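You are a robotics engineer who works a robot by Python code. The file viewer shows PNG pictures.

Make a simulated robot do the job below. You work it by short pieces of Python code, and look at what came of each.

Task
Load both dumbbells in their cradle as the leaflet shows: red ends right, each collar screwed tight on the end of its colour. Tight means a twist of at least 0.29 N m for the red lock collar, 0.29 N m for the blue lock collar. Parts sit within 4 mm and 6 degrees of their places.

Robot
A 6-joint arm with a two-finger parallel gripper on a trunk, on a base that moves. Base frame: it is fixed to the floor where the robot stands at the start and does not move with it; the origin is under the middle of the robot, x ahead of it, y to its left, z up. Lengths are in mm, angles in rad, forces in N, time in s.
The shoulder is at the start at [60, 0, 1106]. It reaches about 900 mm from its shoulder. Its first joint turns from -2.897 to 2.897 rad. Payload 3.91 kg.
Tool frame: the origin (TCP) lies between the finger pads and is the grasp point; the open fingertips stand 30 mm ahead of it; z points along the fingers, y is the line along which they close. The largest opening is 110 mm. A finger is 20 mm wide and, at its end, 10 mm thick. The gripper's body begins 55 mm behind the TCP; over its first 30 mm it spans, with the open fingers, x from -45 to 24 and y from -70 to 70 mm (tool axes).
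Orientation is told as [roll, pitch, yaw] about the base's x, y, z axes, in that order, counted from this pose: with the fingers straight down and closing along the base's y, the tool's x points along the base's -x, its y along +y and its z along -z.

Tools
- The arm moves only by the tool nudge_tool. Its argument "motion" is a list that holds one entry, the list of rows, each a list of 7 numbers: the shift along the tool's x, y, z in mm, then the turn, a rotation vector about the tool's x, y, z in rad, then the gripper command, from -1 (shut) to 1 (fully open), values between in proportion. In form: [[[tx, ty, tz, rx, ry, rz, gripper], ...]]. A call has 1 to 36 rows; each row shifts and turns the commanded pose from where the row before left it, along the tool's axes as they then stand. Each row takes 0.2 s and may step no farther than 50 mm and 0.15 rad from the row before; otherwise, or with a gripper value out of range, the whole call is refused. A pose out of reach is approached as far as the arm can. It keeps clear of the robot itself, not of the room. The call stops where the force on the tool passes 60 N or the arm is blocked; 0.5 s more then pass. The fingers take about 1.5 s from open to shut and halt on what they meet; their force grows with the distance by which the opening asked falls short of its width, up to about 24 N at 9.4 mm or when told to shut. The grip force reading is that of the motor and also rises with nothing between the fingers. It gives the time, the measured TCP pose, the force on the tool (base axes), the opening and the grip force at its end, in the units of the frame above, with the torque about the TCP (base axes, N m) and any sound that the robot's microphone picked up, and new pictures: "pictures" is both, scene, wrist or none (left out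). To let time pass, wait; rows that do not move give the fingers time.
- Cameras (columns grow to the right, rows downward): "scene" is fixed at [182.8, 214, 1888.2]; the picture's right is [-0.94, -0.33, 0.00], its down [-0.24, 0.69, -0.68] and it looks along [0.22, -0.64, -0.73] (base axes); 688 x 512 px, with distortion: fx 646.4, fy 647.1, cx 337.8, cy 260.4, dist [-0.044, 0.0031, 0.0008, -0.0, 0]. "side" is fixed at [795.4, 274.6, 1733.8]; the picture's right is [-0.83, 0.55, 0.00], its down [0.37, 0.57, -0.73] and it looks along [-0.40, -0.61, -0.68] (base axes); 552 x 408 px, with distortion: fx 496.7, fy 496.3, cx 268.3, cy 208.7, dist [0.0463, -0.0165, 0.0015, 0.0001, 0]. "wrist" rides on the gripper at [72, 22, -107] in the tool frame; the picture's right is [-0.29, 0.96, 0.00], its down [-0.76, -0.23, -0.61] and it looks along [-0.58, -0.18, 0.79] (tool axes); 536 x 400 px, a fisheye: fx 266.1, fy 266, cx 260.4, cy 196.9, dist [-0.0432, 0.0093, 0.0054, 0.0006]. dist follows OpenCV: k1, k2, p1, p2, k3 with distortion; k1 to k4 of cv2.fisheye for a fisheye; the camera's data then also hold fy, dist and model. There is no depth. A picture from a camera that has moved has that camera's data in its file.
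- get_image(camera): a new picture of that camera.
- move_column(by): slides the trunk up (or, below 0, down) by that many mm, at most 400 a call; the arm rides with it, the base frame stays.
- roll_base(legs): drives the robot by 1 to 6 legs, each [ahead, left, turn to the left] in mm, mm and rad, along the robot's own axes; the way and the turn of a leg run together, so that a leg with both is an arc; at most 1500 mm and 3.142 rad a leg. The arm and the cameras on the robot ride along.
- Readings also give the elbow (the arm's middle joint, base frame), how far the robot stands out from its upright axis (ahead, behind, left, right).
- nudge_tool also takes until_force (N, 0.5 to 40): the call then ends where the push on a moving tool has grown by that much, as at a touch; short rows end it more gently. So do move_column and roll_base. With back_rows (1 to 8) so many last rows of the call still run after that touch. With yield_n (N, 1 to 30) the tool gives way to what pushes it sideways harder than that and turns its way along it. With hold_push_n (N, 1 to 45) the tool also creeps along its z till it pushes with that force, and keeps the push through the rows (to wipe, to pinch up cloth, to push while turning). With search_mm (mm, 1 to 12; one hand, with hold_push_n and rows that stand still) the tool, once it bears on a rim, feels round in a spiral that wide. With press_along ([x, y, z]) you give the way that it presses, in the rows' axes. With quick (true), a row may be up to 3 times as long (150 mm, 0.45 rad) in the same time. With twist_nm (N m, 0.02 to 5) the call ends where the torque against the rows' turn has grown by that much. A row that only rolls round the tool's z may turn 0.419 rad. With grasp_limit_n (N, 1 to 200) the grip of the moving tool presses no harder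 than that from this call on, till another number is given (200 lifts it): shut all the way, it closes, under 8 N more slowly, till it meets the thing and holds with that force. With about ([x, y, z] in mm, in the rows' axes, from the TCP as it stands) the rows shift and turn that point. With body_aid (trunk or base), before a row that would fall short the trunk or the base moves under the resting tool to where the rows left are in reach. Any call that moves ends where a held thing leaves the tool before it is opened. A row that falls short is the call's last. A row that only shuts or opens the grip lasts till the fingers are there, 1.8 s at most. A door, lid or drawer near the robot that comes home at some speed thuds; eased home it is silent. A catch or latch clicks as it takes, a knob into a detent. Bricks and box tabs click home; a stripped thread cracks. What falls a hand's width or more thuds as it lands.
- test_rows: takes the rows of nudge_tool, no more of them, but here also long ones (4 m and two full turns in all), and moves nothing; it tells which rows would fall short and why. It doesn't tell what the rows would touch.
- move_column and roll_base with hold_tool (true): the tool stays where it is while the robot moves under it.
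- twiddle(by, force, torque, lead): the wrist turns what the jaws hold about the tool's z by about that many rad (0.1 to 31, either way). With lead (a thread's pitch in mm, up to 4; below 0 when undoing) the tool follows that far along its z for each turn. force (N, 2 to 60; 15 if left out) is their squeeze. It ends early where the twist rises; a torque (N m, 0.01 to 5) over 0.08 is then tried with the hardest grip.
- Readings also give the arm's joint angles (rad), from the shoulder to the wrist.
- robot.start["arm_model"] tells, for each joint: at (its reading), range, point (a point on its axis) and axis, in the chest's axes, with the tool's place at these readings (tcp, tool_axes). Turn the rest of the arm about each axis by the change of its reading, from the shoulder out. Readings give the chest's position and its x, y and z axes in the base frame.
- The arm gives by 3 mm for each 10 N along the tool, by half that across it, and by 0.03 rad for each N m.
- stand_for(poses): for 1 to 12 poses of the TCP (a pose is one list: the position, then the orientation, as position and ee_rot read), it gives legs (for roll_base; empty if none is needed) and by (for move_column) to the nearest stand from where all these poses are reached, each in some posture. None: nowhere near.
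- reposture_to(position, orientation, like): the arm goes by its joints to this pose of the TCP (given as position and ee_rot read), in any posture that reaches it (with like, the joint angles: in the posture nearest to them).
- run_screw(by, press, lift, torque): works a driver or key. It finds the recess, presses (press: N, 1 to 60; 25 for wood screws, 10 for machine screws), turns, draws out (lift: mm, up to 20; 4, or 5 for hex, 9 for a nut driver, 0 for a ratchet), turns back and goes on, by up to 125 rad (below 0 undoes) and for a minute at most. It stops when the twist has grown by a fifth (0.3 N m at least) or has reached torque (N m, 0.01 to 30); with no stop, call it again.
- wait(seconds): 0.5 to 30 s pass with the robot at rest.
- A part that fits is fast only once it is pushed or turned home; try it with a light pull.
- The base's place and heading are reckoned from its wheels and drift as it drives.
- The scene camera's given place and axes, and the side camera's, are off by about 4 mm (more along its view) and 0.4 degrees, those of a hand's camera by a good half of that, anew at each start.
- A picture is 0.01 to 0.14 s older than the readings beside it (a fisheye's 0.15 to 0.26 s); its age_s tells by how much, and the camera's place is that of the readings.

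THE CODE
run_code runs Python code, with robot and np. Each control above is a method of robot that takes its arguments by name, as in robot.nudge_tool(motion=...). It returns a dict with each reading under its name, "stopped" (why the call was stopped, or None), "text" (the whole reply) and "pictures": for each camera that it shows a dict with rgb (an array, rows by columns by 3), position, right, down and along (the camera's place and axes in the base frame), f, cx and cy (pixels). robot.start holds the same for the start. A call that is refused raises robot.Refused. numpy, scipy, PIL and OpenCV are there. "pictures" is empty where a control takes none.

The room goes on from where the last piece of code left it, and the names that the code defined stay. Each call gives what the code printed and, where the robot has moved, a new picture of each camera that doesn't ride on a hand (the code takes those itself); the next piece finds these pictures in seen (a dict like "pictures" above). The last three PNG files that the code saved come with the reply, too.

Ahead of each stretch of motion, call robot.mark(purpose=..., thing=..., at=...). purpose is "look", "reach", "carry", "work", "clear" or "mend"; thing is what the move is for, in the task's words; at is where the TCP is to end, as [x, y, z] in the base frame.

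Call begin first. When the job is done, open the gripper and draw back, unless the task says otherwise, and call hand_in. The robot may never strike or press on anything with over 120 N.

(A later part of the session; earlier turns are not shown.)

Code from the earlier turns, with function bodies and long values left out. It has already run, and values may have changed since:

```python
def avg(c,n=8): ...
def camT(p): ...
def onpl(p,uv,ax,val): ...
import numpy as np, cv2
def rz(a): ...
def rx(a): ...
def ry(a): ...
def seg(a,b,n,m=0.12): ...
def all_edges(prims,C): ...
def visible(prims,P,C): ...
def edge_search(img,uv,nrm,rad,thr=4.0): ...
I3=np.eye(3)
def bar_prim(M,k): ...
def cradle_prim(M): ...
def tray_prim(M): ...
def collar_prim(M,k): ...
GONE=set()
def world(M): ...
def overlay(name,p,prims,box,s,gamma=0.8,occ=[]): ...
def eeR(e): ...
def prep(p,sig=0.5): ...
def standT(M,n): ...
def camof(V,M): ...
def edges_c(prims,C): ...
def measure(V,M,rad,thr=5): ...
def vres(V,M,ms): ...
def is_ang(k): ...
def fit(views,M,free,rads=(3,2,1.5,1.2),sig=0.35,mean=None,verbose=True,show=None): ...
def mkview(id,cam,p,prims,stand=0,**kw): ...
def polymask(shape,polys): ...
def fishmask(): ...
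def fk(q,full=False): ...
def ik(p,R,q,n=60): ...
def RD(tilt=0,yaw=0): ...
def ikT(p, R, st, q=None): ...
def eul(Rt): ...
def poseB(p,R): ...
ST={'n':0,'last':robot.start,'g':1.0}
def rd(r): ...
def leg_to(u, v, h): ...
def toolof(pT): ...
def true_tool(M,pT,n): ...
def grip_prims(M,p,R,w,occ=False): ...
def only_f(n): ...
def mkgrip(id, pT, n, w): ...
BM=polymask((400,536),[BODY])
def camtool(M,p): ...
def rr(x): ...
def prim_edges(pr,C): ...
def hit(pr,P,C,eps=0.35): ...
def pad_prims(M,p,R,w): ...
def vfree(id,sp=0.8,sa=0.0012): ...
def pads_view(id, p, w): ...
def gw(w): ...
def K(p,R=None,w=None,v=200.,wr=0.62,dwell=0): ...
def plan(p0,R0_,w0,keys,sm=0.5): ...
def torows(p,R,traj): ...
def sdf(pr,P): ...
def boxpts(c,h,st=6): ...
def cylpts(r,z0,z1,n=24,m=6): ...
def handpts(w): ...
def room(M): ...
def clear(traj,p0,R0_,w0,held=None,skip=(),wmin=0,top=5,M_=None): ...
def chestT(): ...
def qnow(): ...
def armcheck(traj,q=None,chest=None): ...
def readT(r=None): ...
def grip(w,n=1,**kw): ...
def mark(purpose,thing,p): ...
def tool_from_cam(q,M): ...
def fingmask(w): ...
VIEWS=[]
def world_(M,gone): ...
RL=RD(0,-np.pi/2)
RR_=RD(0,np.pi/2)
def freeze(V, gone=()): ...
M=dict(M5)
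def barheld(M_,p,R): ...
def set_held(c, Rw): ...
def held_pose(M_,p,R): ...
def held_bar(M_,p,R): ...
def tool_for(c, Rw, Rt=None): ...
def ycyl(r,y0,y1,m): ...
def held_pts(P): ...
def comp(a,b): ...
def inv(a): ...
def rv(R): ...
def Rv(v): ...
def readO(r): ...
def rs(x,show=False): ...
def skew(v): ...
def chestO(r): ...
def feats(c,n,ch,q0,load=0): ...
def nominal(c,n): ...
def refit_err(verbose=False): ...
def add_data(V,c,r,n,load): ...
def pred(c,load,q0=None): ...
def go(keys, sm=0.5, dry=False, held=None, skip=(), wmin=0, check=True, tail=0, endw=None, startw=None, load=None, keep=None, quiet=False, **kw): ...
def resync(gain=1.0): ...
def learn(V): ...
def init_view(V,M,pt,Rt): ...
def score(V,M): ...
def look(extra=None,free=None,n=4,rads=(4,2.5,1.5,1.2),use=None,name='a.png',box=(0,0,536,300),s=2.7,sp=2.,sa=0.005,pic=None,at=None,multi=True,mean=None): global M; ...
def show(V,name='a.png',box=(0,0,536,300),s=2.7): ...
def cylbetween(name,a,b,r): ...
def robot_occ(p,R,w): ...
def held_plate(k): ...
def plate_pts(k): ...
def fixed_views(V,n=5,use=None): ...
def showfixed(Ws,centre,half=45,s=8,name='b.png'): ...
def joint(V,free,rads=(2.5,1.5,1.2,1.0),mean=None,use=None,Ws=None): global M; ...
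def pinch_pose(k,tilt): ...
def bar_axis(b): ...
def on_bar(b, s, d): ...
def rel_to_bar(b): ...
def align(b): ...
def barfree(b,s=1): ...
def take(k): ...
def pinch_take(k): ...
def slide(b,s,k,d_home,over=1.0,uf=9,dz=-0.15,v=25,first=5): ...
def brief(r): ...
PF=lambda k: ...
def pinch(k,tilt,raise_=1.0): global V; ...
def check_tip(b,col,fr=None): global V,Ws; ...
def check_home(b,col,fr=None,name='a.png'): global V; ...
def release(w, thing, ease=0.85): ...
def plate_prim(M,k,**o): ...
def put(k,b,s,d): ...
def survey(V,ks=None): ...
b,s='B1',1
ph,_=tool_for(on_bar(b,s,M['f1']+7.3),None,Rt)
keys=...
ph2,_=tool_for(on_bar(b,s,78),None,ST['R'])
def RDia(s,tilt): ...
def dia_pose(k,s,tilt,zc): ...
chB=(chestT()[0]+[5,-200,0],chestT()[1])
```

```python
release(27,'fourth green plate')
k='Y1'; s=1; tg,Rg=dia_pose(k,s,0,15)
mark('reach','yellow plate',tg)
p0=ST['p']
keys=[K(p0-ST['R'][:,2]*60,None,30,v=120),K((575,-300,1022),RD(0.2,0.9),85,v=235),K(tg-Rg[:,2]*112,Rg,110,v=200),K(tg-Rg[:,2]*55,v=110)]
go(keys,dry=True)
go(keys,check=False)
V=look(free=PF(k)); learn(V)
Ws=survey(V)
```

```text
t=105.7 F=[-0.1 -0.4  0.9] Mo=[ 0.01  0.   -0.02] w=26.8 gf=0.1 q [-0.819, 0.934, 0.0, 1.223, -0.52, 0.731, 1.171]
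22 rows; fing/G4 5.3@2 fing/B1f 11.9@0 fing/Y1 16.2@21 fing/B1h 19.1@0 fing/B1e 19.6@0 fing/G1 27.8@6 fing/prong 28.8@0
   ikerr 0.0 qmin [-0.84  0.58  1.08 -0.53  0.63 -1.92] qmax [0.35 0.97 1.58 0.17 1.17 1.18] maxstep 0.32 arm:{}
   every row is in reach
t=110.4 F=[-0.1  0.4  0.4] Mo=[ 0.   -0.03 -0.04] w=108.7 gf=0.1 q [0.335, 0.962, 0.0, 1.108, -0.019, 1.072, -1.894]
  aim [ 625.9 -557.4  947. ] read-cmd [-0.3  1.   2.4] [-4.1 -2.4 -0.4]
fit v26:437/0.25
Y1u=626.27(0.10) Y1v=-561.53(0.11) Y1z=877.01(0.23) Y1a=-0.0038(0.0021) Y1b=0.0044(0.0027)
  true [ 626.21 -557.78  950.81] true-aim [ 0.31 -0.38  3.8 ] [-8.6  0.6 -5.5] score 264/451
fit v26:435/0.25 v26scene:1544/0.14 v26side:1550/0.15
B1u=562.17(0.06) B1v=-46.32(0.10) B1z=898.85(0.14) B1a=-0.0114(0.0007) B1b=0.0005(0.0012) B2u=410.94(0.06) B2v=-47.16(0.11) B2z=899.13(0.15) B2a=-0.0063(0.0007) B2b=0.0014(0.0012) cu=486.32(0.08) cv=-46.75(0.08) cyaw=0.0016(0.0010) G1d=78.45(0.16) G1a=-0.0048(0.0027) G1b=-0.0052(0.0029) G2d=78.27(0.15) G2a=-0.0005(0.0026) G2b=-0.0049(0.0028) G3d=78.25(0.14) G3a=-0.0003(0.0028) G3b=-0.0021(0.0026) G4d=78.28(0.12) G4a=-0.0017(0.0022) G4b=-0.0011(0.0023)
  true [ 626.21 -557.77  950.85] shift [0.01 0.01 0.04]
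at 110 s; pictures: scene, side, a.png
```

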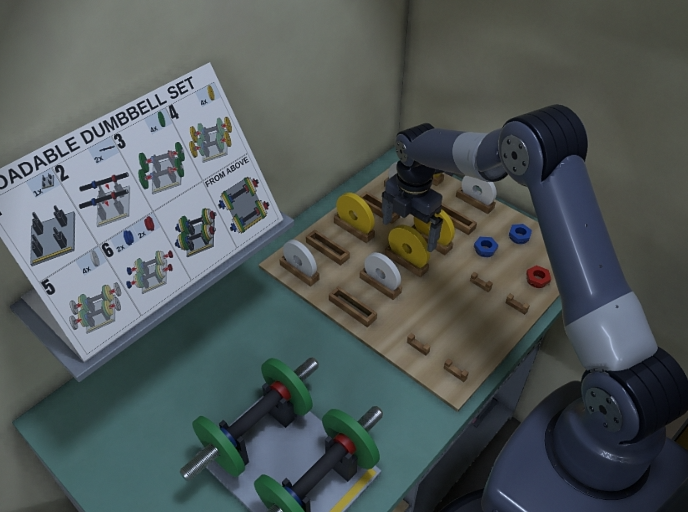

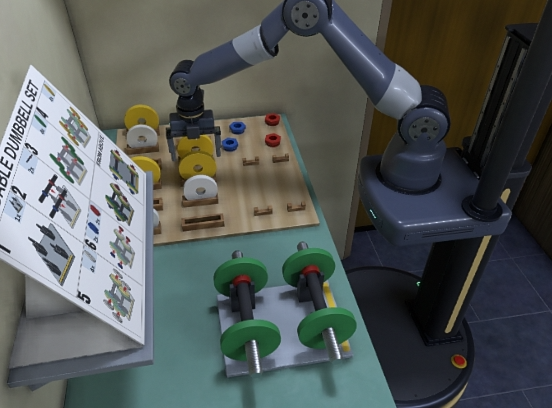

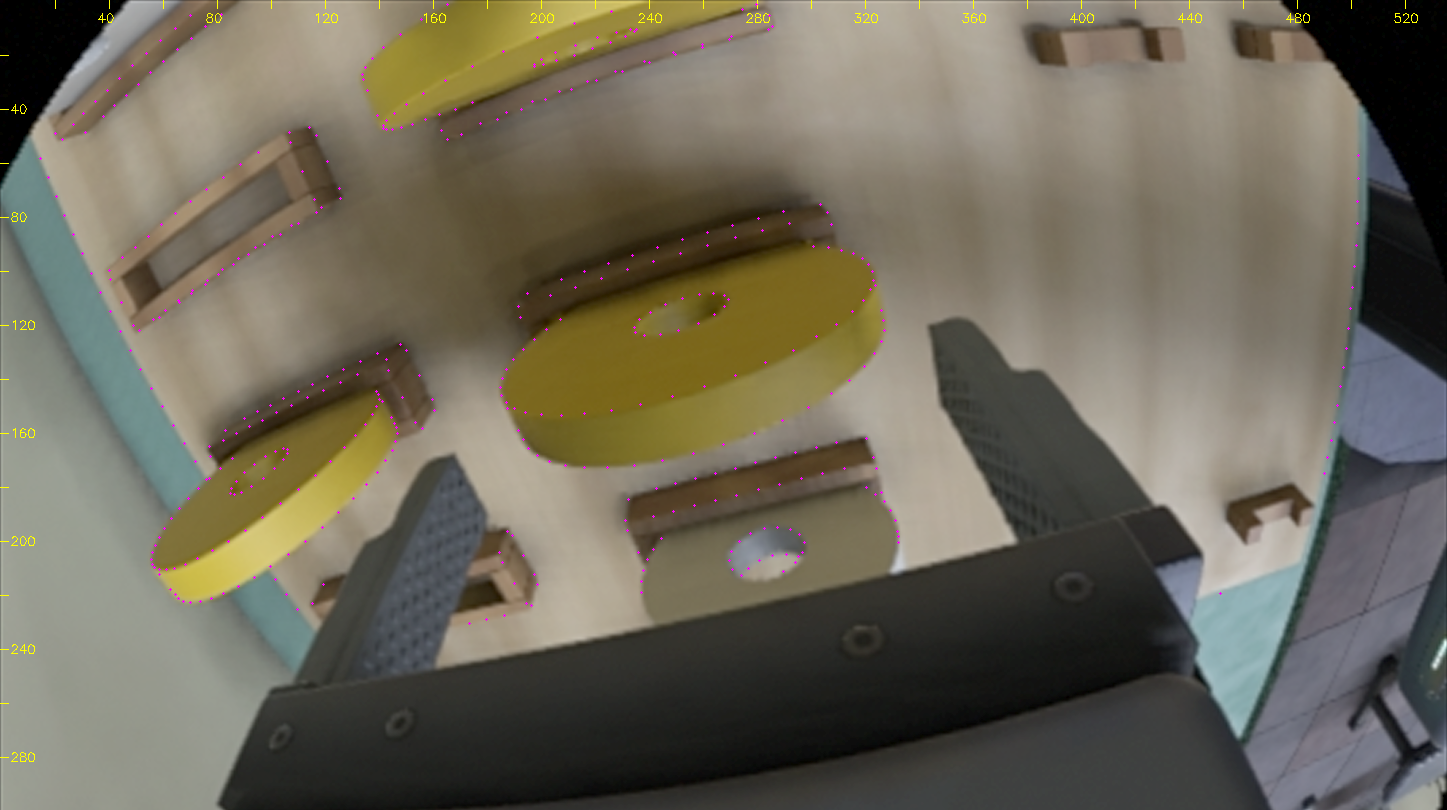

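```python
def diagrip(k,s,tilt,zc,name=None):
    global V
    tg,Rg=dia_pose(k,s,tilt,zc); w=110 if k[0]=='Y' else 102
    r=go([K(tg-Rg[:,2]*38,Rg,w,v=60),K(tg,Rg,w,v=55)],sm=0.4,endw=0)
    assert not r['stopped'] and abs(r['grip_width']-2*M['R'+k[0]])<3.5
    V=look(free={**PF(k),k+'z':0.3,k+'u':0.7},multi=False,name=name); learn(V)
    set_held((M[k+'u'],M[k+'v'],M[k+'z']),rz(M[k+'a'])@rx(M[k+'b'])); GONE.add(k)
diagrip('Y1',1,0,15,name='a.png')
```

```text
8 rows; fing/Y1 3.2@7 body/Y1 18.2@7 fing/rack 19.2@7 fing/Y3 35.7@7 fing/tray 37.8@7 fing/table 45.8@7 body/W1 57.3@7
t=113.2 F=[-0.2 -1.2  1.5] Mo=[-0.04  0.04  0.01] w=102.2 gf=24.3 q [0.337, 1.065, 0.0, 1.11, -0.012, 0.974, -1.908]
  aim [ 626.3 -557.5  892. ] read-cmd [ 0.3 -0.7  3.2] [-2.4  3.5  3.2]
fit v27:306/0.40
Y1u=626.15(0.12) Y1v=-561.65(0.14) Y1z=876.90(0.22) Y1a=-0.0021(0.0024) Y1b=0.0027(0.0031)
  true [ 625.83 -557.72  888.98] true-aim [-0.44 -0.18 -3.03] [7.2 1.5 4.3] score 146/310
in hand [ 4.02 -0.32 12.05]
at 113 s; pictures: scene, side, a.png
```

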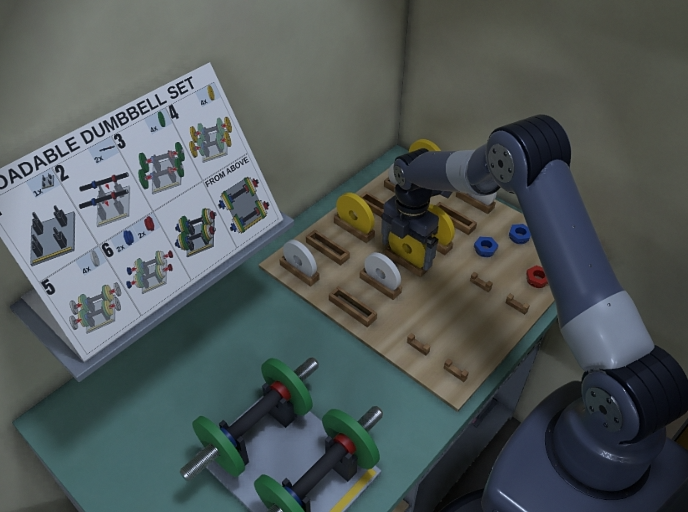

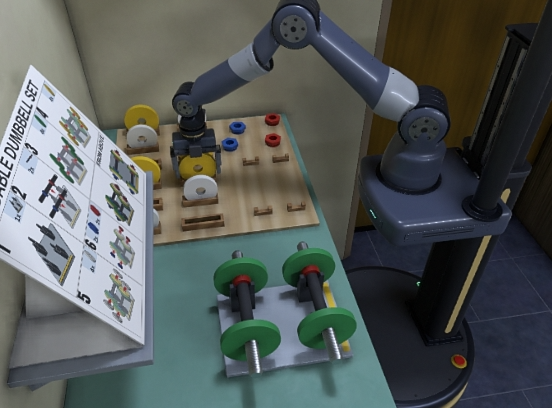

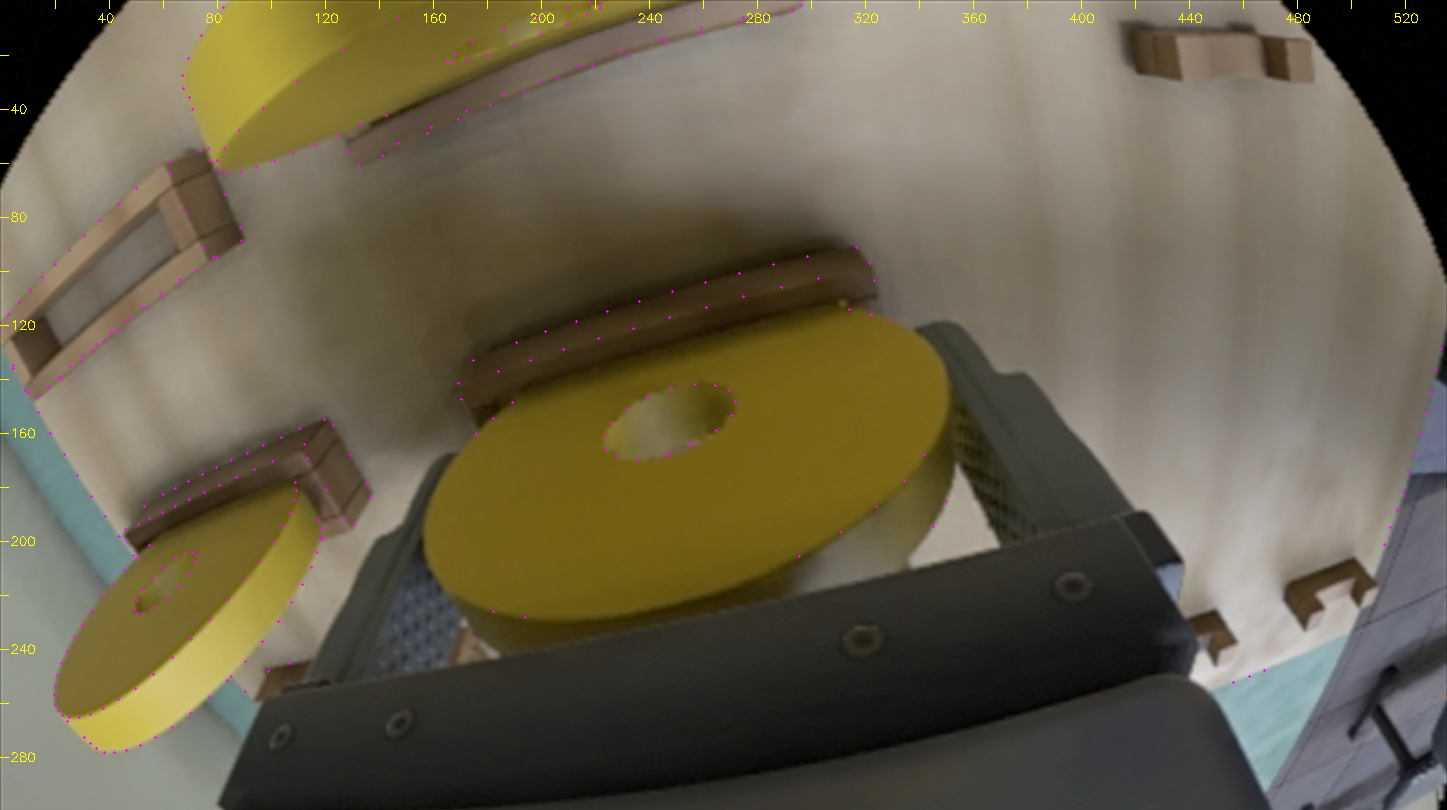

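```python
HD={'hx':0.7,'hz':1.5,'hy':0.3,'hha':0.01,'hhb':0.03}
DH={'G':78.3,'Y':78.3+7.4+7.1,'W':78.3+7.4+14.2+6.5}
def dia_targets(k,b,s,tilt):
    Rb=bar_axis(b)[1]; Rt=Rb@RDia(s,tilt)
    # turn the tool so that the plate's axis lies along the bar
    a=(Rt@ST['hR']@rz(M['hha'])@rx(M['hhb']))[:,1]; y=Rb[:,1]; a=a*np.sign(a@y); Rt=Rv(np.cross(a,y))@Rt
    return tool_for(on_bar(b,s,M['bL']+M['t'+k[0]]/2+7),None,Rt)[0],tool_for(on_bar(b,s,DH[k[0]]),None,Rt)[0],Rt
k='Y1'; b,s='B1',1
pt,ph,Rt=dia_targets(k,b,s,12)
p0=ST['p']
keys=[K(p0+[0,0,38],v=70),K(p0+[-12,10,135],v=170),K((570,-330,1048),Rt,v=220),K((555,-110,1050),v=235),K(pt+[-3,-20,112],v=220),K(pt+[0,22,66],v=160),K(pt+[0,20,0],v=130),K(pt,v=45)]
tr=go(keys,held=held_pts(plate_pts('Y')),wmin=103,load=8.2,dry=True)
```

```text
30 rows; held/B1t 8.8@29 held/G4 9.6@20 held/B1e 11.2@29 held/rack 16.2@3 fing/rack 19.0@0 held/G1 28.4@16 held/table 30.9@27
   ikerr 0.0 qmin [-0.88  0.52  0.51 -0.17  0.87 -1.93] qmax [ 0.35  1.29  1.55  0.01  1.27 -0.64] maxstep 0.15 arm:{}
   every row is in reach
at 113 s; pictures: scene, side
```

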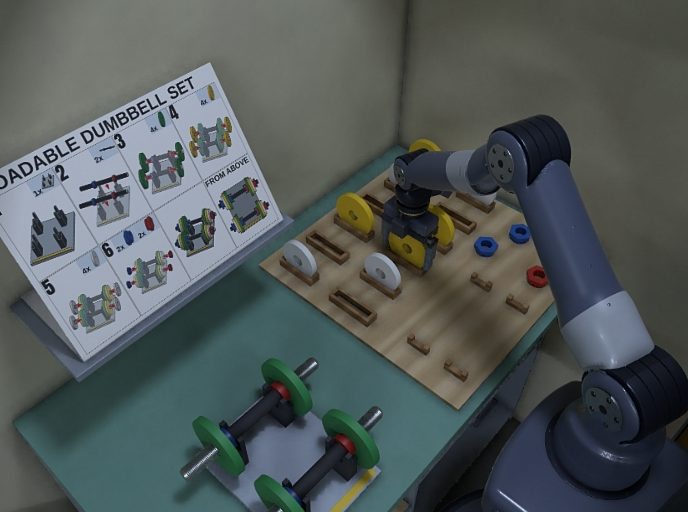

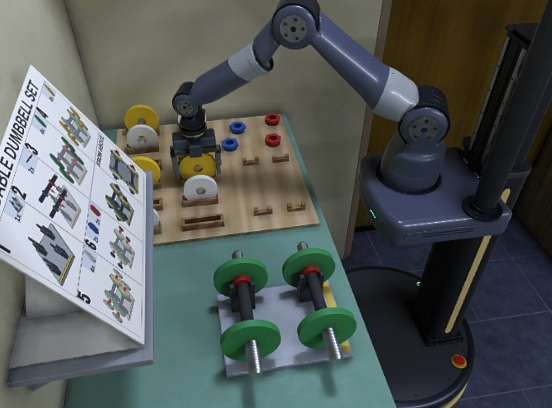

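```python
def over_left(pt): return [K((pt[0]-6,-110,1052),v=235),K(pt+[-3,-45,138],v=225),K(pt+[0,22,75],v=170),K(pt+[0,20,0],v=130),K(pt,v=45)]
keys=[K(p0+[0,0,38],v=70),K(p0+[-12,10,135],v=170),K((570,-330,1048),Rt,v=220)]+over_left(pt)
mark('carry','yellow plate',ph)
go(keys,held=held_pts(plate_pts('Y')),wmin=103,load=8.2)
d=check_tip(b,'Y',HD)
```

```text
30 rows; held/B1t 8.8@29 held/B1e 11.2@29 held/rack 17.1@3 fing/rack 19.1@0 held/G4 25.5@20 held/table 30.9@27 held/G1 31.9@16
t=119.5 F=[ 0.1 -0.6 -7. ] Mo=[0.06 0.01 0.  ] w=101.3 gf=21.0 q [-0.859, 1.253, 0.0, 0.665, -0.175, 1.101, -0.639]
  aim [561.3 123.4 910.7] read-cmd [-2.8 -1.1 -0.7] [-4.1  4.7 -0.3]
fit v28:135/0.14
hx=4.14(0.12) hz=14.91(0.21) hy=-0.27(0.08) hha=0.0025(0.0015) hhb=-0.0080(0.0017) B1u=562.72(0.39) B1v=-46.65(0.17) B1z=898.92(0.28) B1a=-0.0135(0.0015) B1b=0.0003(0.0010)
  true [561.71 124.62 909.79] true-aim [ 0.45  1.27 -0.87] [-2.4  3.  -7.6] score 96/141
  held rel. to bar: du 0.01 along 167.12 dz -3.72; axis lean u 0.0048 z -0.0106
fit v28:133/0.21 v28scene:1479/0.14 v28side:1358/0.15
hx=4.92(0.08) hz=13.43(0.16) hy=0.21(0.10) hha=0.0015(0.0015) hhb=0.0010(0.0015) B1u=562.27(0.08) B1v=-46.40(0.10) B1z=898.83(0.16) B1a=-0.0133(0.0007) B1b=-0.0004(0.0008)
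  true [561.51 124.79 909.12] shift [-0.2   0.18 -0.67]
  held rel. to bar: du -0.52 along 166.24 dz -2.84; axis lean u 0.0034 z -0.0025
at 120 s; pictures: scene, side, a.png, b.png
```

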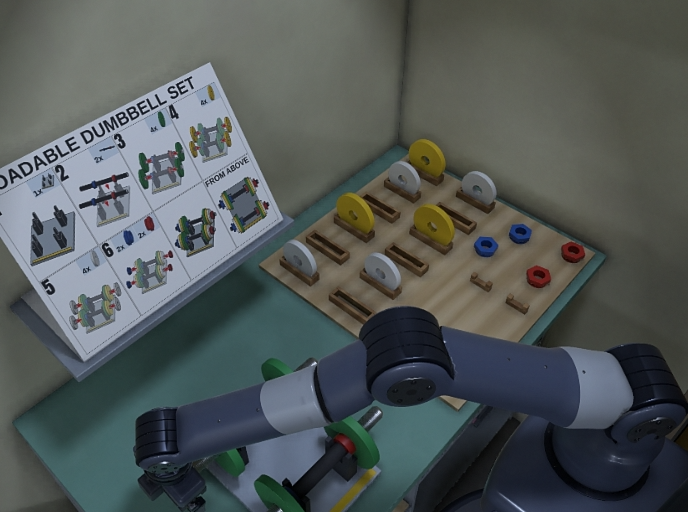

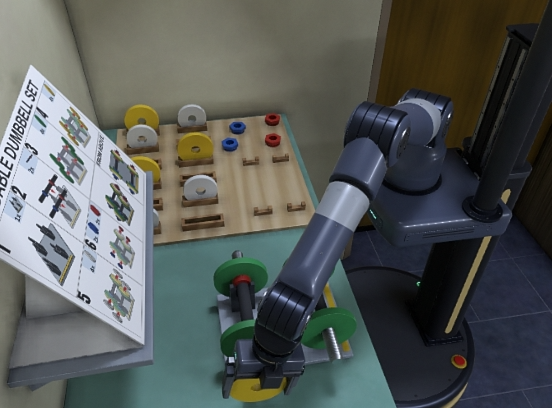

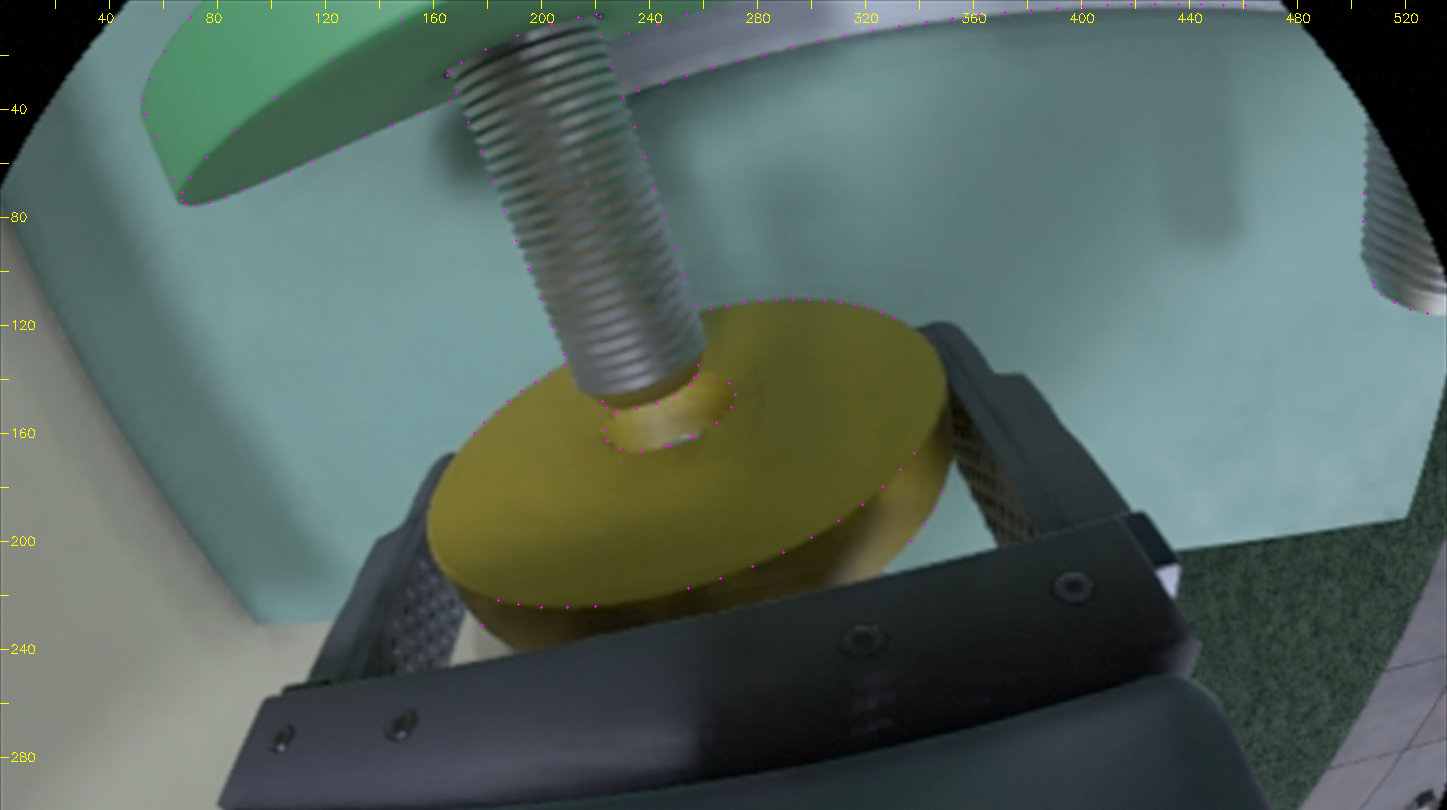

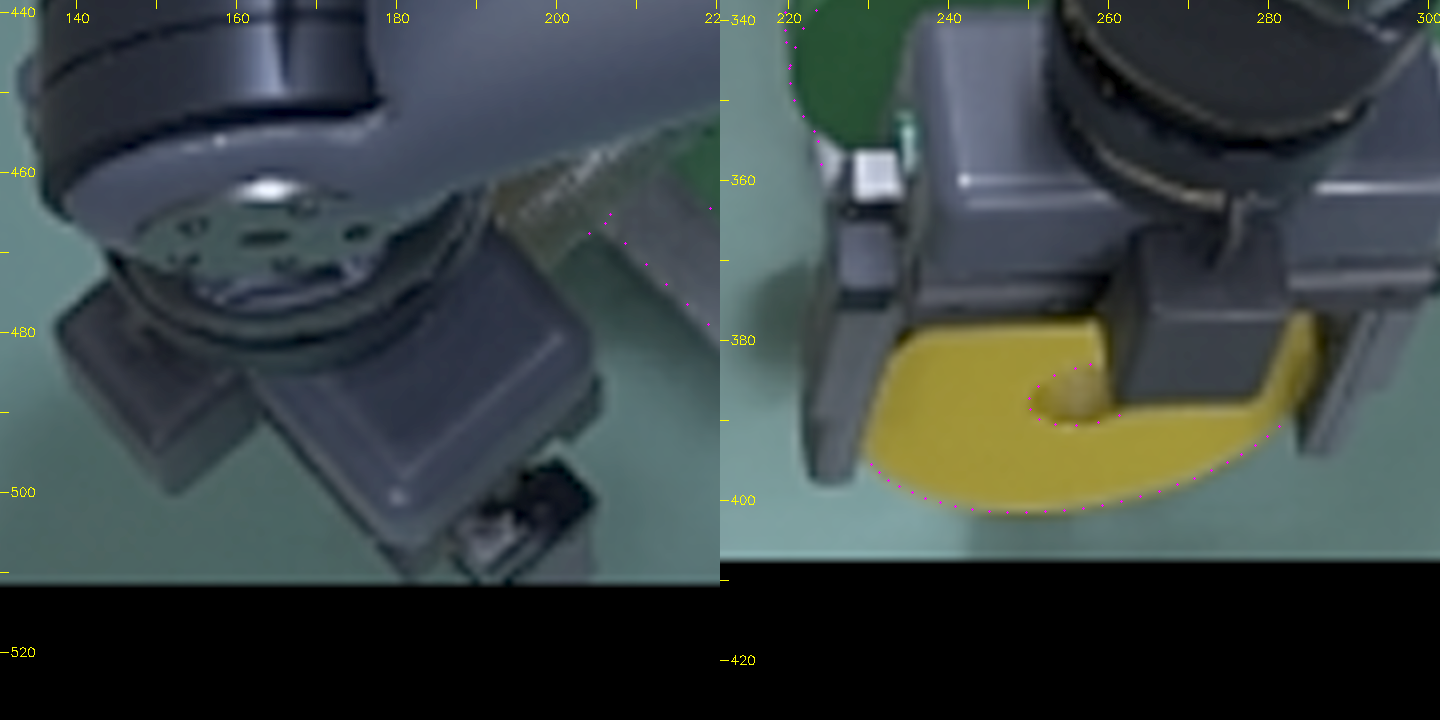

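```python
Msave=dict(M)
def held_plate(k):
    def f(M_,p,R):
        c,Rw=held_pose(M_,p,R); return [('cyl','held',c,Rw,(M_['R'+k[0]]+M_.get('dR',0),M_['t'+k[0]]/2,M_['rh']+M_.get('drh',0)),dict(n=72))]
    return f
M['dR']=0.;M['drh']=0.
gone=V['gone']; V_=V
V['prims']=lambda M_:world_(M_,gone)+held_plate('Y')(M_,*tool_from_cam(camof(V_,M_),M_))
for W in Ws: W['prims']=V['prims']
Ws=joint(V,{**HD,**barfree(b),'dR':0.4,'drh':0.3},Ws=Ws); rel_to_bar(b)
show(V,'a.png',(130,70,400,260),5.3);
```

```text
fit v28:136/0.15 v28scene:1479/0.14 v28side:1358/0.15
hx=4.78(0.07) hz=13.60(0.14) hy=0.04(0.08) hha=0.0020(0.0014) hhb=-0.0067(0.0017) B1u=562.26(0.08) B1v=-46.38(0.10) B1z=898.81(0.16) B1a=-0.0135(0.0007) B1b=-0.0009(0.0008) dR=-0.48(0.08) drh=-0.34(0.12)
  true [561.53 124.81 908.99] shift [ 0.02  0.01 -0.13]
  held rel. to bar: du -0.32 along 166.38 dz -3.00; axis lean u 0.0044 z -0.0099
at 120 s; pictures: a.png
```

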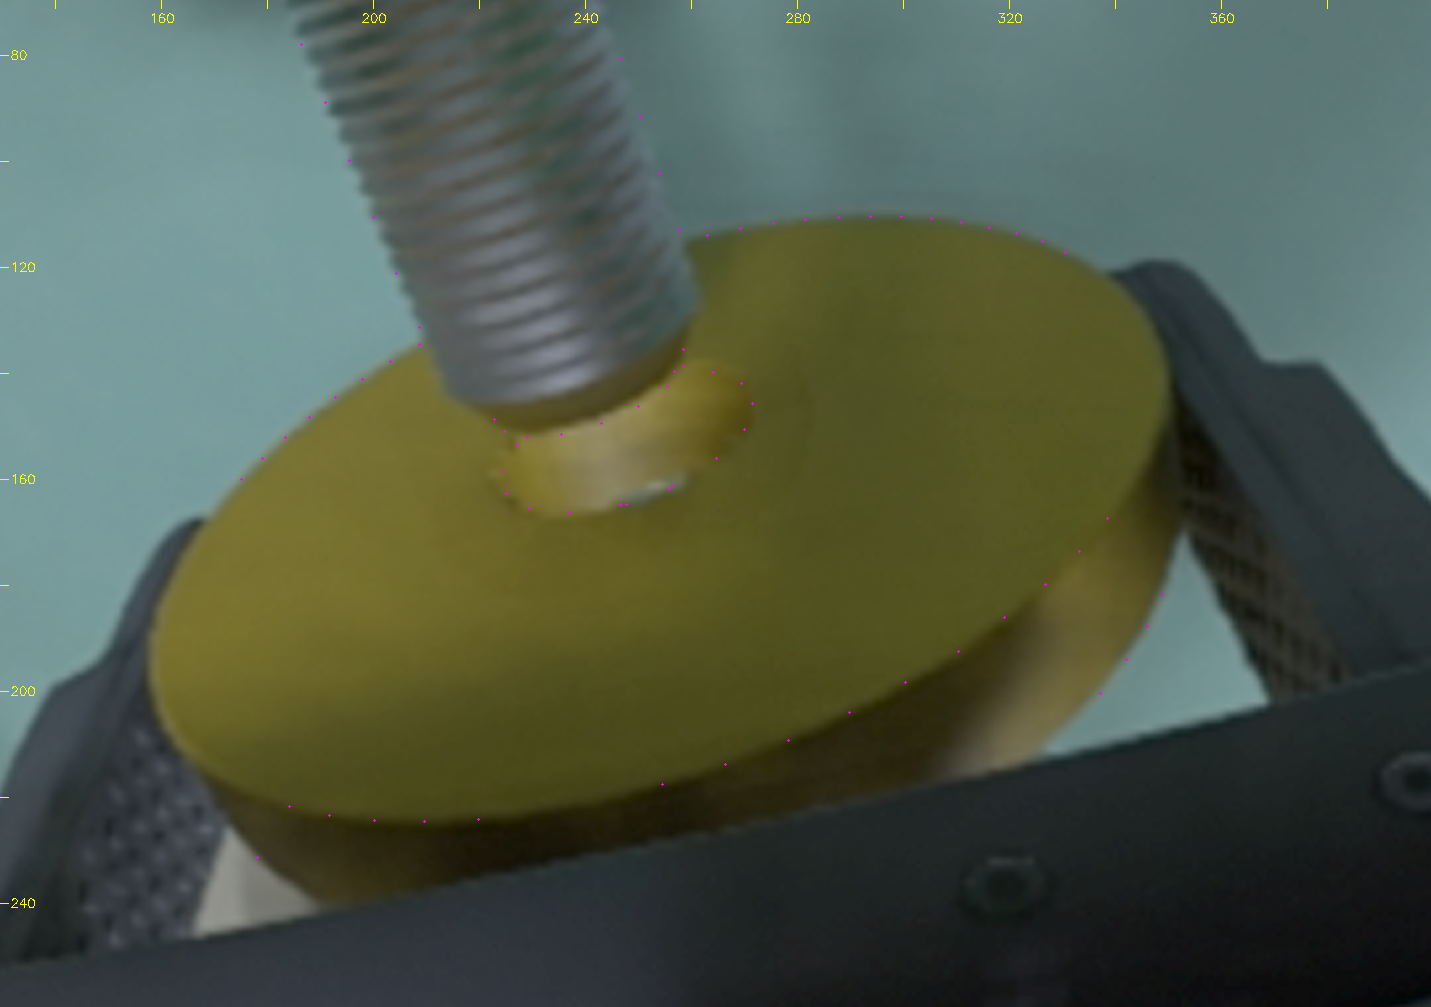

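```python
def finger_occ(p,R,w):
    o=[]
    for s_ in (-1,1):
        o.append(('box','rob',p+R@np.array([0,s_*(w/2+5.6),-12.]),R,(10.6,5.6,43),dict(occ=1))); o.append(('box','rob',p+R@np.array([0,s_*(w/2+8),-24.]),R,(10.6,7,31.5),dict(occ=1)))
    return o
BM2=BM&fishmask()
import inspect
exec(r'''
def look(extra=None,free=None,n=4,rads=(4,2.5,1.5,1.2),use=None,name='a.png',box=(0,0,536,300),s=2.7,sp=2.,sa=0.005,pic=None,at=None,multi=True,mean=None):
    global M
    p=pic or avg('wrist',n); id='v%d'%len(VIEWS); w=ST['last']['grip_width']; gone=set(GONE)
    def prims(M_):
        tp=tool_from_cam(camof(V,M_),M_); o=world_(M_,gone)+finger_occ(*tp,w)
        if extra: o=o+extra(M_,*tp)
        return o
    V=mkview(id,'wrist',p,prims,stand=ST['n'],mask=BM2,use=use); V['raw']=p; V['aim']=(ST['p'].copy(),ST['R'].copy()); V['read']=ST['last']; V['gone']=gone; VIEWS.append(V)
    fr=vfree(id,sp,sa); at=at or V['aim']; init_view(V,M,*at); mu={k:M[k] for k in fr}; mu.update(mean or {})
    best=None
    starts=[np.zeros(3)]+([s_*2.5*I3[j] for j in range(3) for s_ in (-1,1)] if multi else [])
    for d in starts:
        M2=dict(M); init_view(V,M2,at[0]+d,at[1]); M2=fit([V],M2,fr,rads=(rads[0],2.5,1.5),mean=mu,verbose=False); sc=score(V,M2)[0]
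        if best is None or sc>best[0]+1: best=(sc,M2)
    fr.update(free or {})
    M=fit([V],best[1],fr,rads=rads,mean=mu,show=lambda k:'_' not in k)
    q=camof(V,M); pt,Rt=tool_from_cam(q,M); V['true']=(pt,Rt); V['M']=dict(M)
    print('  true',pt.round(2),'true-aim',(pt-ST['p']).round(2),(rv(Rt@ST['R'].T)*1000).round(1),'score %.0f/%d'%score(V,M))
    ST['p'],ST['R']=pt,Rt
    if name: show(V,name,box,s)
    return V
''')
r=slide(b,s,'Y',DH['Y'],over=4.0,uf=8,dz=0.1,first=3)
d=check_home(b,'Y',HD)
```

```text
held rel. to bar: du -0.32 along 166.38 dz -3.00; axis lean u 0.0044 z -0.0099
t=123.8 F=[ 0.3  3.9 -9.5] Mo=[ 0.03  0.03 -0.06] w=101.3 gf=21.9 q [-0.777, 1.091, 0.0, 0.993, -0.176, 0.915, -0.698]
  >> stopped in row 18: the force on the tool changed by as much as was asked; the commanded pose now lies on the row's line, as far along as the tool got
  aim [560.9  52.7 912.2] read-cmd [ 0.1 -0.   0.8] [-3.  -0.6 -0. ]
fit v29:221/0.35
hx=4.95(0.61) hz=13.62(0.30) hy=0.11(0.13) hha=0.0041(0.0096) hhb=0.0031(0.0168) B1u=561.83(0.12) B1v=-45.39(0.08) B1a=-0.0082(0.0011)
  true [560.07  51.57 913.5 ] true-aim [-0.81 -1.17  1.29] [ -0.3 -10.6   8.1] score 119/236
  held rel. to bar: du 0.27 along 92.14 dz 1.39; axis lean u -0.0070 z 0.0089
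at 124 s; pictures: scene, side, a.png
```

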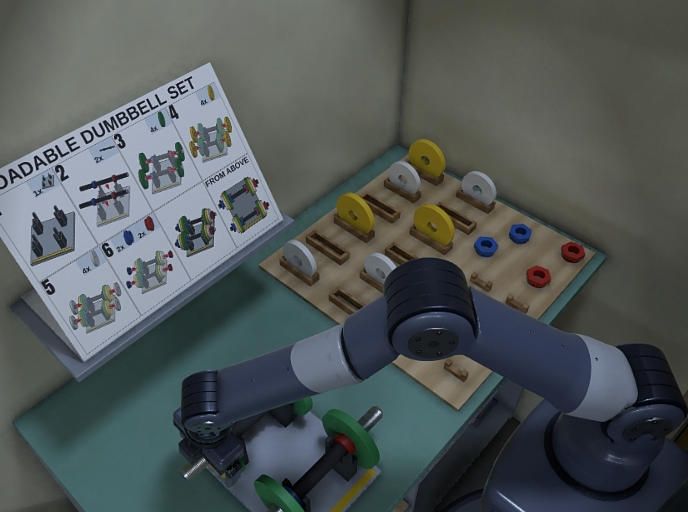

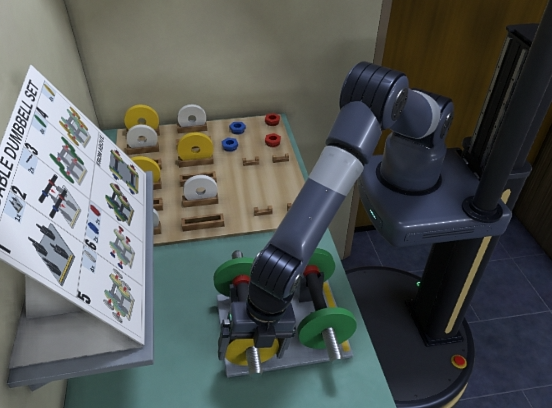

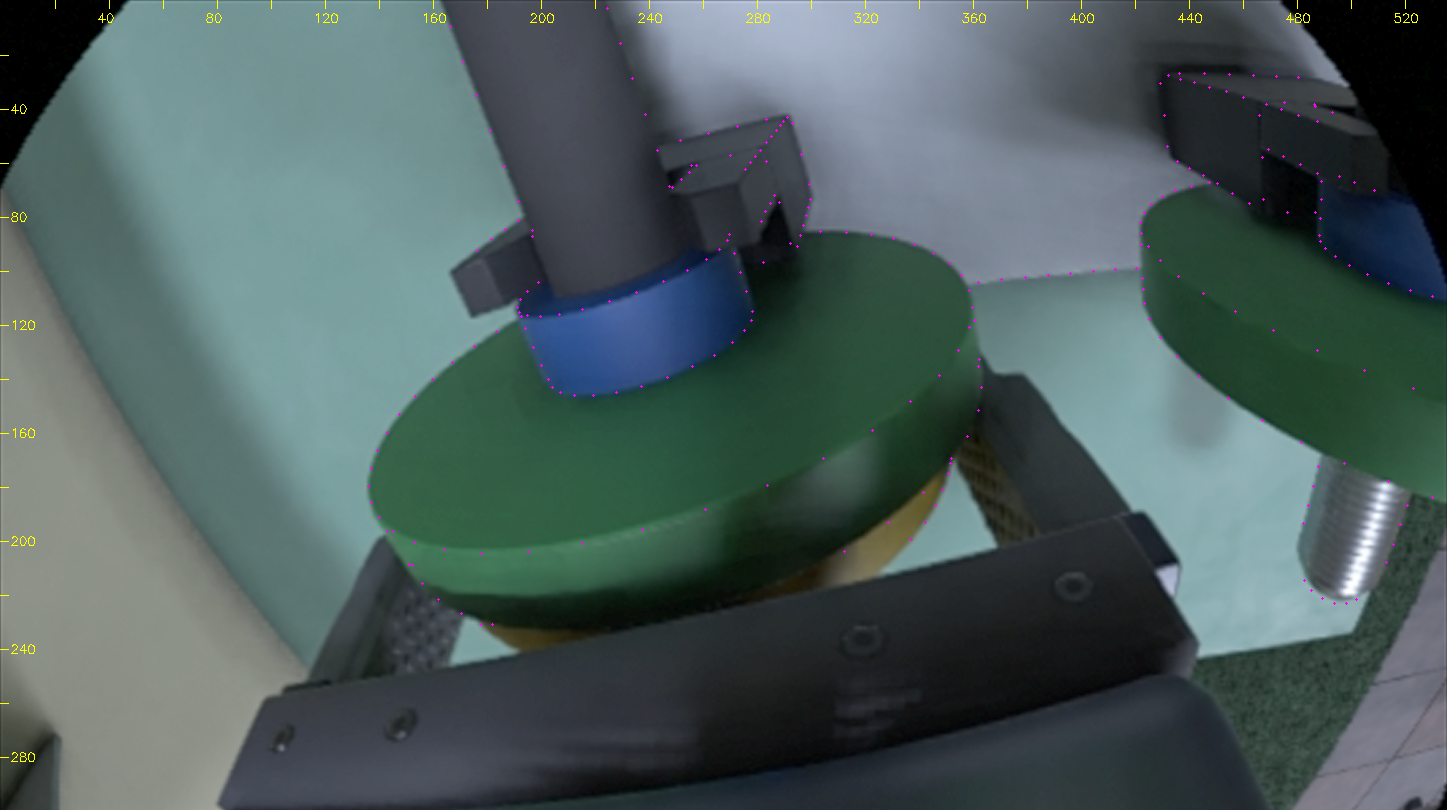

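```python
put('Y1',b,s,92.8); M['B1v']=-46.4; M['B1u']=562.2; M['B1a']=-0.012
release(110,'yellow plate')
k='Y2'; s=1; tg,Rg=dia_pose(k,s,0,15)
mark('reach','second yellow plate',tg)
p0=ST['p']; z_=ST['R'][:,2]
keys=[K(p0-z_*22+[0,2,0],v=70),K(p0-z_*112+[0,3,0],v=170),K((590,-350,1025),Rg,v=235),K(tg-Rg[:,2]*115,v=220),K(tg-Rg[:,2]*55,v=110)]
go(keys)
V=look(free=PF(k)); learn(V)
Ws=survey(V,['Y1','G4'])
```

```text
t=126.1 F=[-0.1  0.4 -1. ] Mo=[-0.02  0.02  0.  ] w=110.2 gf=0.0 q [-0.777, 1.091, 0.0, 0.997, -0.178, 0.909, -0.696]
25 rows; fing/G4 1.9@0 fing/Y1 3.1@0 body/G4 15.8@0 fing/Y2 16.2@24 fing/G3 21.8@0 body/Y1 22.1@0 fing/post 31.7@0
t=132.2 F=[-0.1  0.3  0.2] Mo=[ 0.03  0.01 -0.02] w=110.2 gf=0.1 q [0.48, 1.052, 0.0, 0.922, -0.016, 1.162, -2.047]
  aim [ 626.  -648.1  947. ] read-cmd [-0.3 -1.8  3.3] [-3.8 -6.7  3.6]
fit v30:431/0.29
Y2u=626.00(0.11) Y2v=-652.24(0.12) Y2z=876.19(0.22) Y2a=-0.0044(0.0022) Y2b=0.0095(0.0027)
  true [ 624.96 -648.58  946.57] true-aim [-1.01 -0.43 -0.42] [ -7.5 -12.   -2.4] score 250/445
fit v30:420/0.29 v30scene:1742/0.15 v30side:1643/0.16
B1u=562.13(0.06) B1v=-46.32(0.08) B1z=898.94(0.13) B1a=-0.0109(0.0006) B1b=0.0006(0.0010) B2u=410.95(0.05) B2v=-47.17(0.08) B2z=899.12(0.15) B2a=-0.0062(0.0007) B2b=0.0014(0.0008) cu=486.30(0.08) cv=-46.74(0.08) cyaw=0.0020(0.0010) Y1d=92.99(0.10) Y1a=-0.0014(0.0023) Y1b=-0.0029(0.0022) G4d=78.31(0.20) G4a=0.0014(0.0026) G4b=0.0000(0.0041)
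  true [ 624.93 -648.56  946.55] shift [-0.03  0.02 -0.02]
at 132 s; pictures: scene, side, a.png
```

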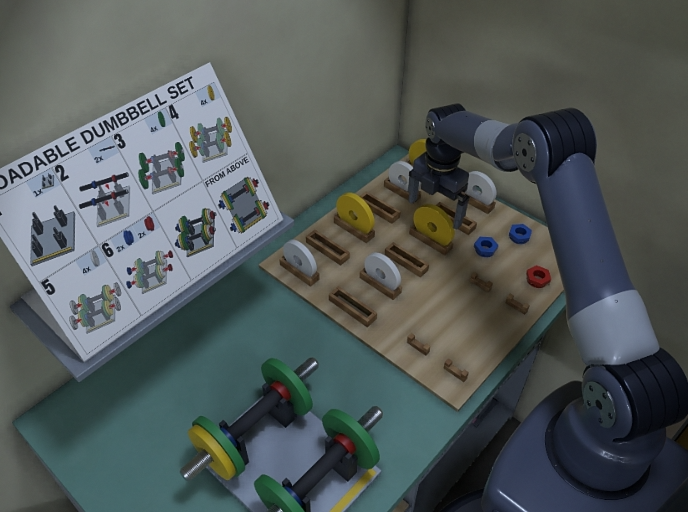

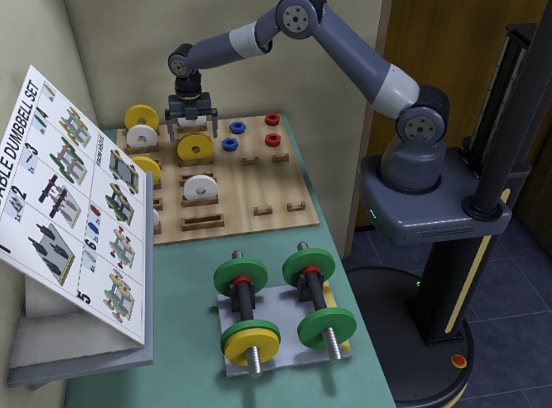

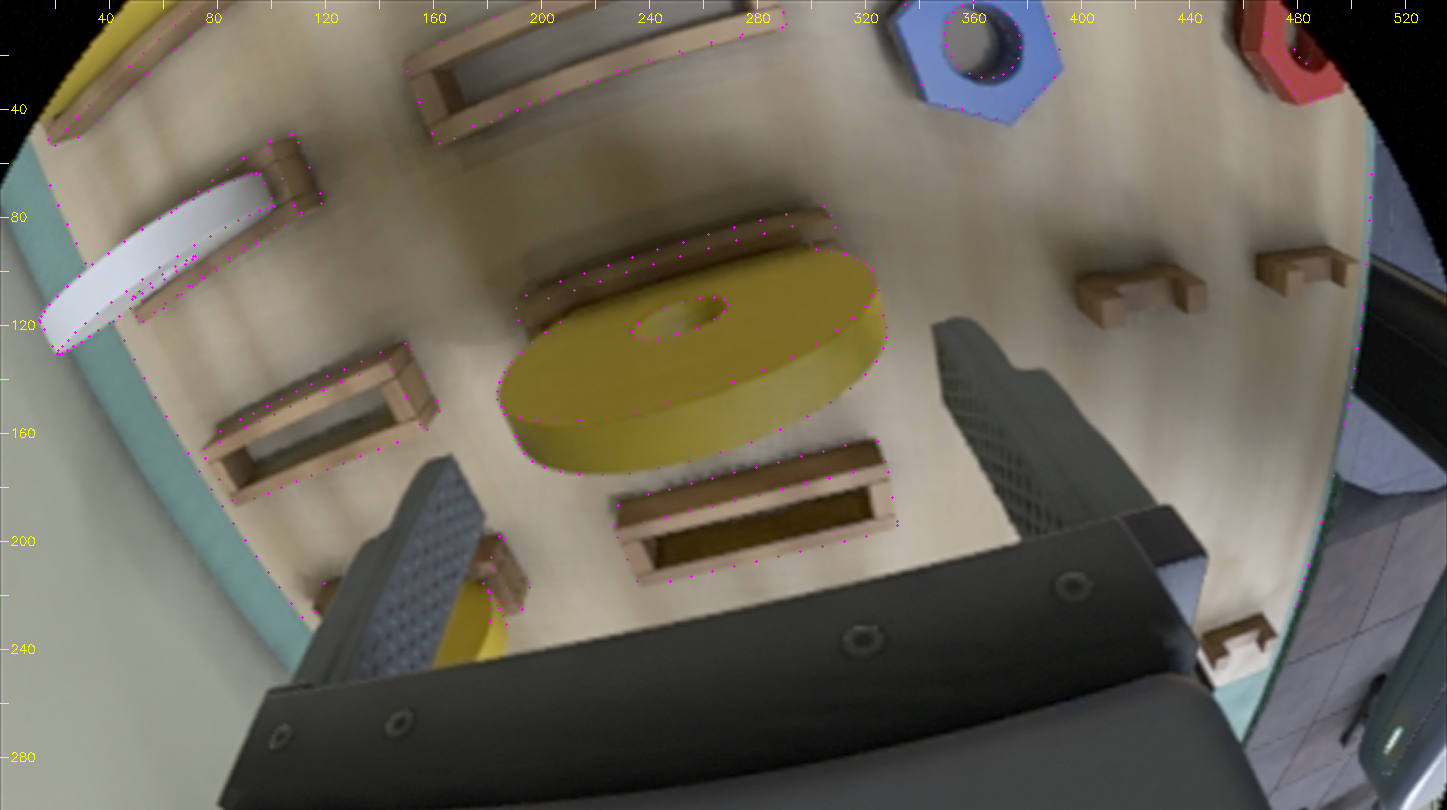

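```python
def diagrip(k,s,tilt,zc,name=None):
    global V
    tg,Rg=dia_pose(k,s,tilt,zc); w=110 if k[0]=='Y' else 102
    r=go([K(tg-Rg[:,2]*38,Rg,w,v=60),K(tg,Rg,w,v=55)],sm=0.4,endw=0,keep=0.6)
    assert not r['stopped'] and abs(r['grip_width']-2*M['R'+k[0]])<3.5
    V=look(free={**PF(k),k+'z':0.3,k+'u':0.7},multi=False,name=name); learn(V)
    set_held((M[k+'u'],M[k+'v'],M[k+'z']),rz(M[k+'a'])@rx(M[k+'b'])); GONE.add(k)
diagrip(k,1,0,14)
M['hz']+=1.2
b,s='B2',1
pt,ph,Rt=dia_targets(k,b,s,0)
p0=ST['p']
keys=[K(p0+[0,0,38],v=70),K(p0+[-40,25,110],v=170),K((450,-330,1045),Rt,v=230)]+over_left(pt)
mark('carry','second yellow plate',ph)
go(keys,held=held_pts(plate_pts('Y')),wmin=103,load=7.5,dry=True)
go(keys,check=False,load=7.5)
d=check_tip(b,'Y',HD)
```

```text
7 rows; fing/Y2 3.2@4 body/Y2 17.2@6 fing/rack 17.4@6 fing/tray 36.0@6 fing/table 44.0@6 fing/b1 45.2@6
t=134.8 F=[-1.5 -1.2  2.2] Mo=[-0.02  0.06  0.  ] w=102.4 gf=23.7 q [0.48, 1.145, 0.0, 0.92, -0.019, 1.084, -2.044]
  aim [ 626.  -648.2  890.2] read-cmd [-1.7 -1.9  4.3] [-6.6 -2.9  0.6]
fit v31:299/0.31
Y2u=626.15(0.11) Y2v=-652.81(0.09) Y2z=876.63(0.13) Y2a=0.0006(0.0018) Y2b=-0.0040(0.0024)
  true [ 626.04 -650.86  892.09] true-aim [ 0.04 -2.61  1.9 ] [0.7 3.  2.8] score 164/325
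in hand [ 1.96 -0.15 15.46]
32 rows; held/B2t 8.8@31 held/B2e 11.2@31 held/rack 14.2@3 fing/rack 22.1@0 held/G3 25.1@22 held/G2 26.5@17 held/table 31.3@29
   ikerr 0.0 qmin [-1.02  0.33  0.91 -0.01  1.   -2.06] qmax [ 0.49  1.14  1.81  0.    1.25 -0.56] maxstep 0.13 arm:{}
   every row is in reach
t=141.5 F=[ 0.8 -0.1 -7.2] Mo=[0.05 0.01 0.01] w=101.4 gf=21.5 q [-0.988, 1.042, 0.0, 1.066, 0.005, 1.037, -0.581]
  aim [411.8 120.4 916. ] read-cmd [ 0.  -1.   0.3] [-0.   0.8 -1.1]
fit v32:256/0.30
hx=3.58(0.11) hz=18.72(0.18) hy=-0.43(0.06) hha=0.0085(0.0016) hhb=-0.0032(0.0026) B2u=411.23(0.23) B2v=-47.43(0.12) B2z=899.20(0.27) B2a=-0.0015(0.0014) B2b=0.0012(0.0008)
  true [411.97 118.83 917.14] true-aim [ 0.14 -1.54  1.13] [-1.  -0.2  1.9] score 150/274
  held rel. to bar: du 0.93 along 162.78 dz -0.99; axis lean u -0.0057 z -0.0041
fit v32:279/0.27 v32scene:1493/0.14 v32side:1576/0.15
hx=2.60(0.06) hz=22.01(0.10) hy=-0.10(0.05) hha=-0.0023(0.0013) hhb=-0.0027(0.0012) B2u=410.88(0.08) B2v=-47.22(0.08) B2z=899.07(0.14) B2a=-0.0050(0.0008) B2b=0.0010(0.0007)
  true [412.1  119.03 917.03] shift [ 0.13  0.2  -0.11]
  held rel. to bar: du 0.50 along 163.74 dz -4.23; axis lean u 0.0032 z -0.0043
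at 142 s; pictures: scene, side, a.png, b.png
```

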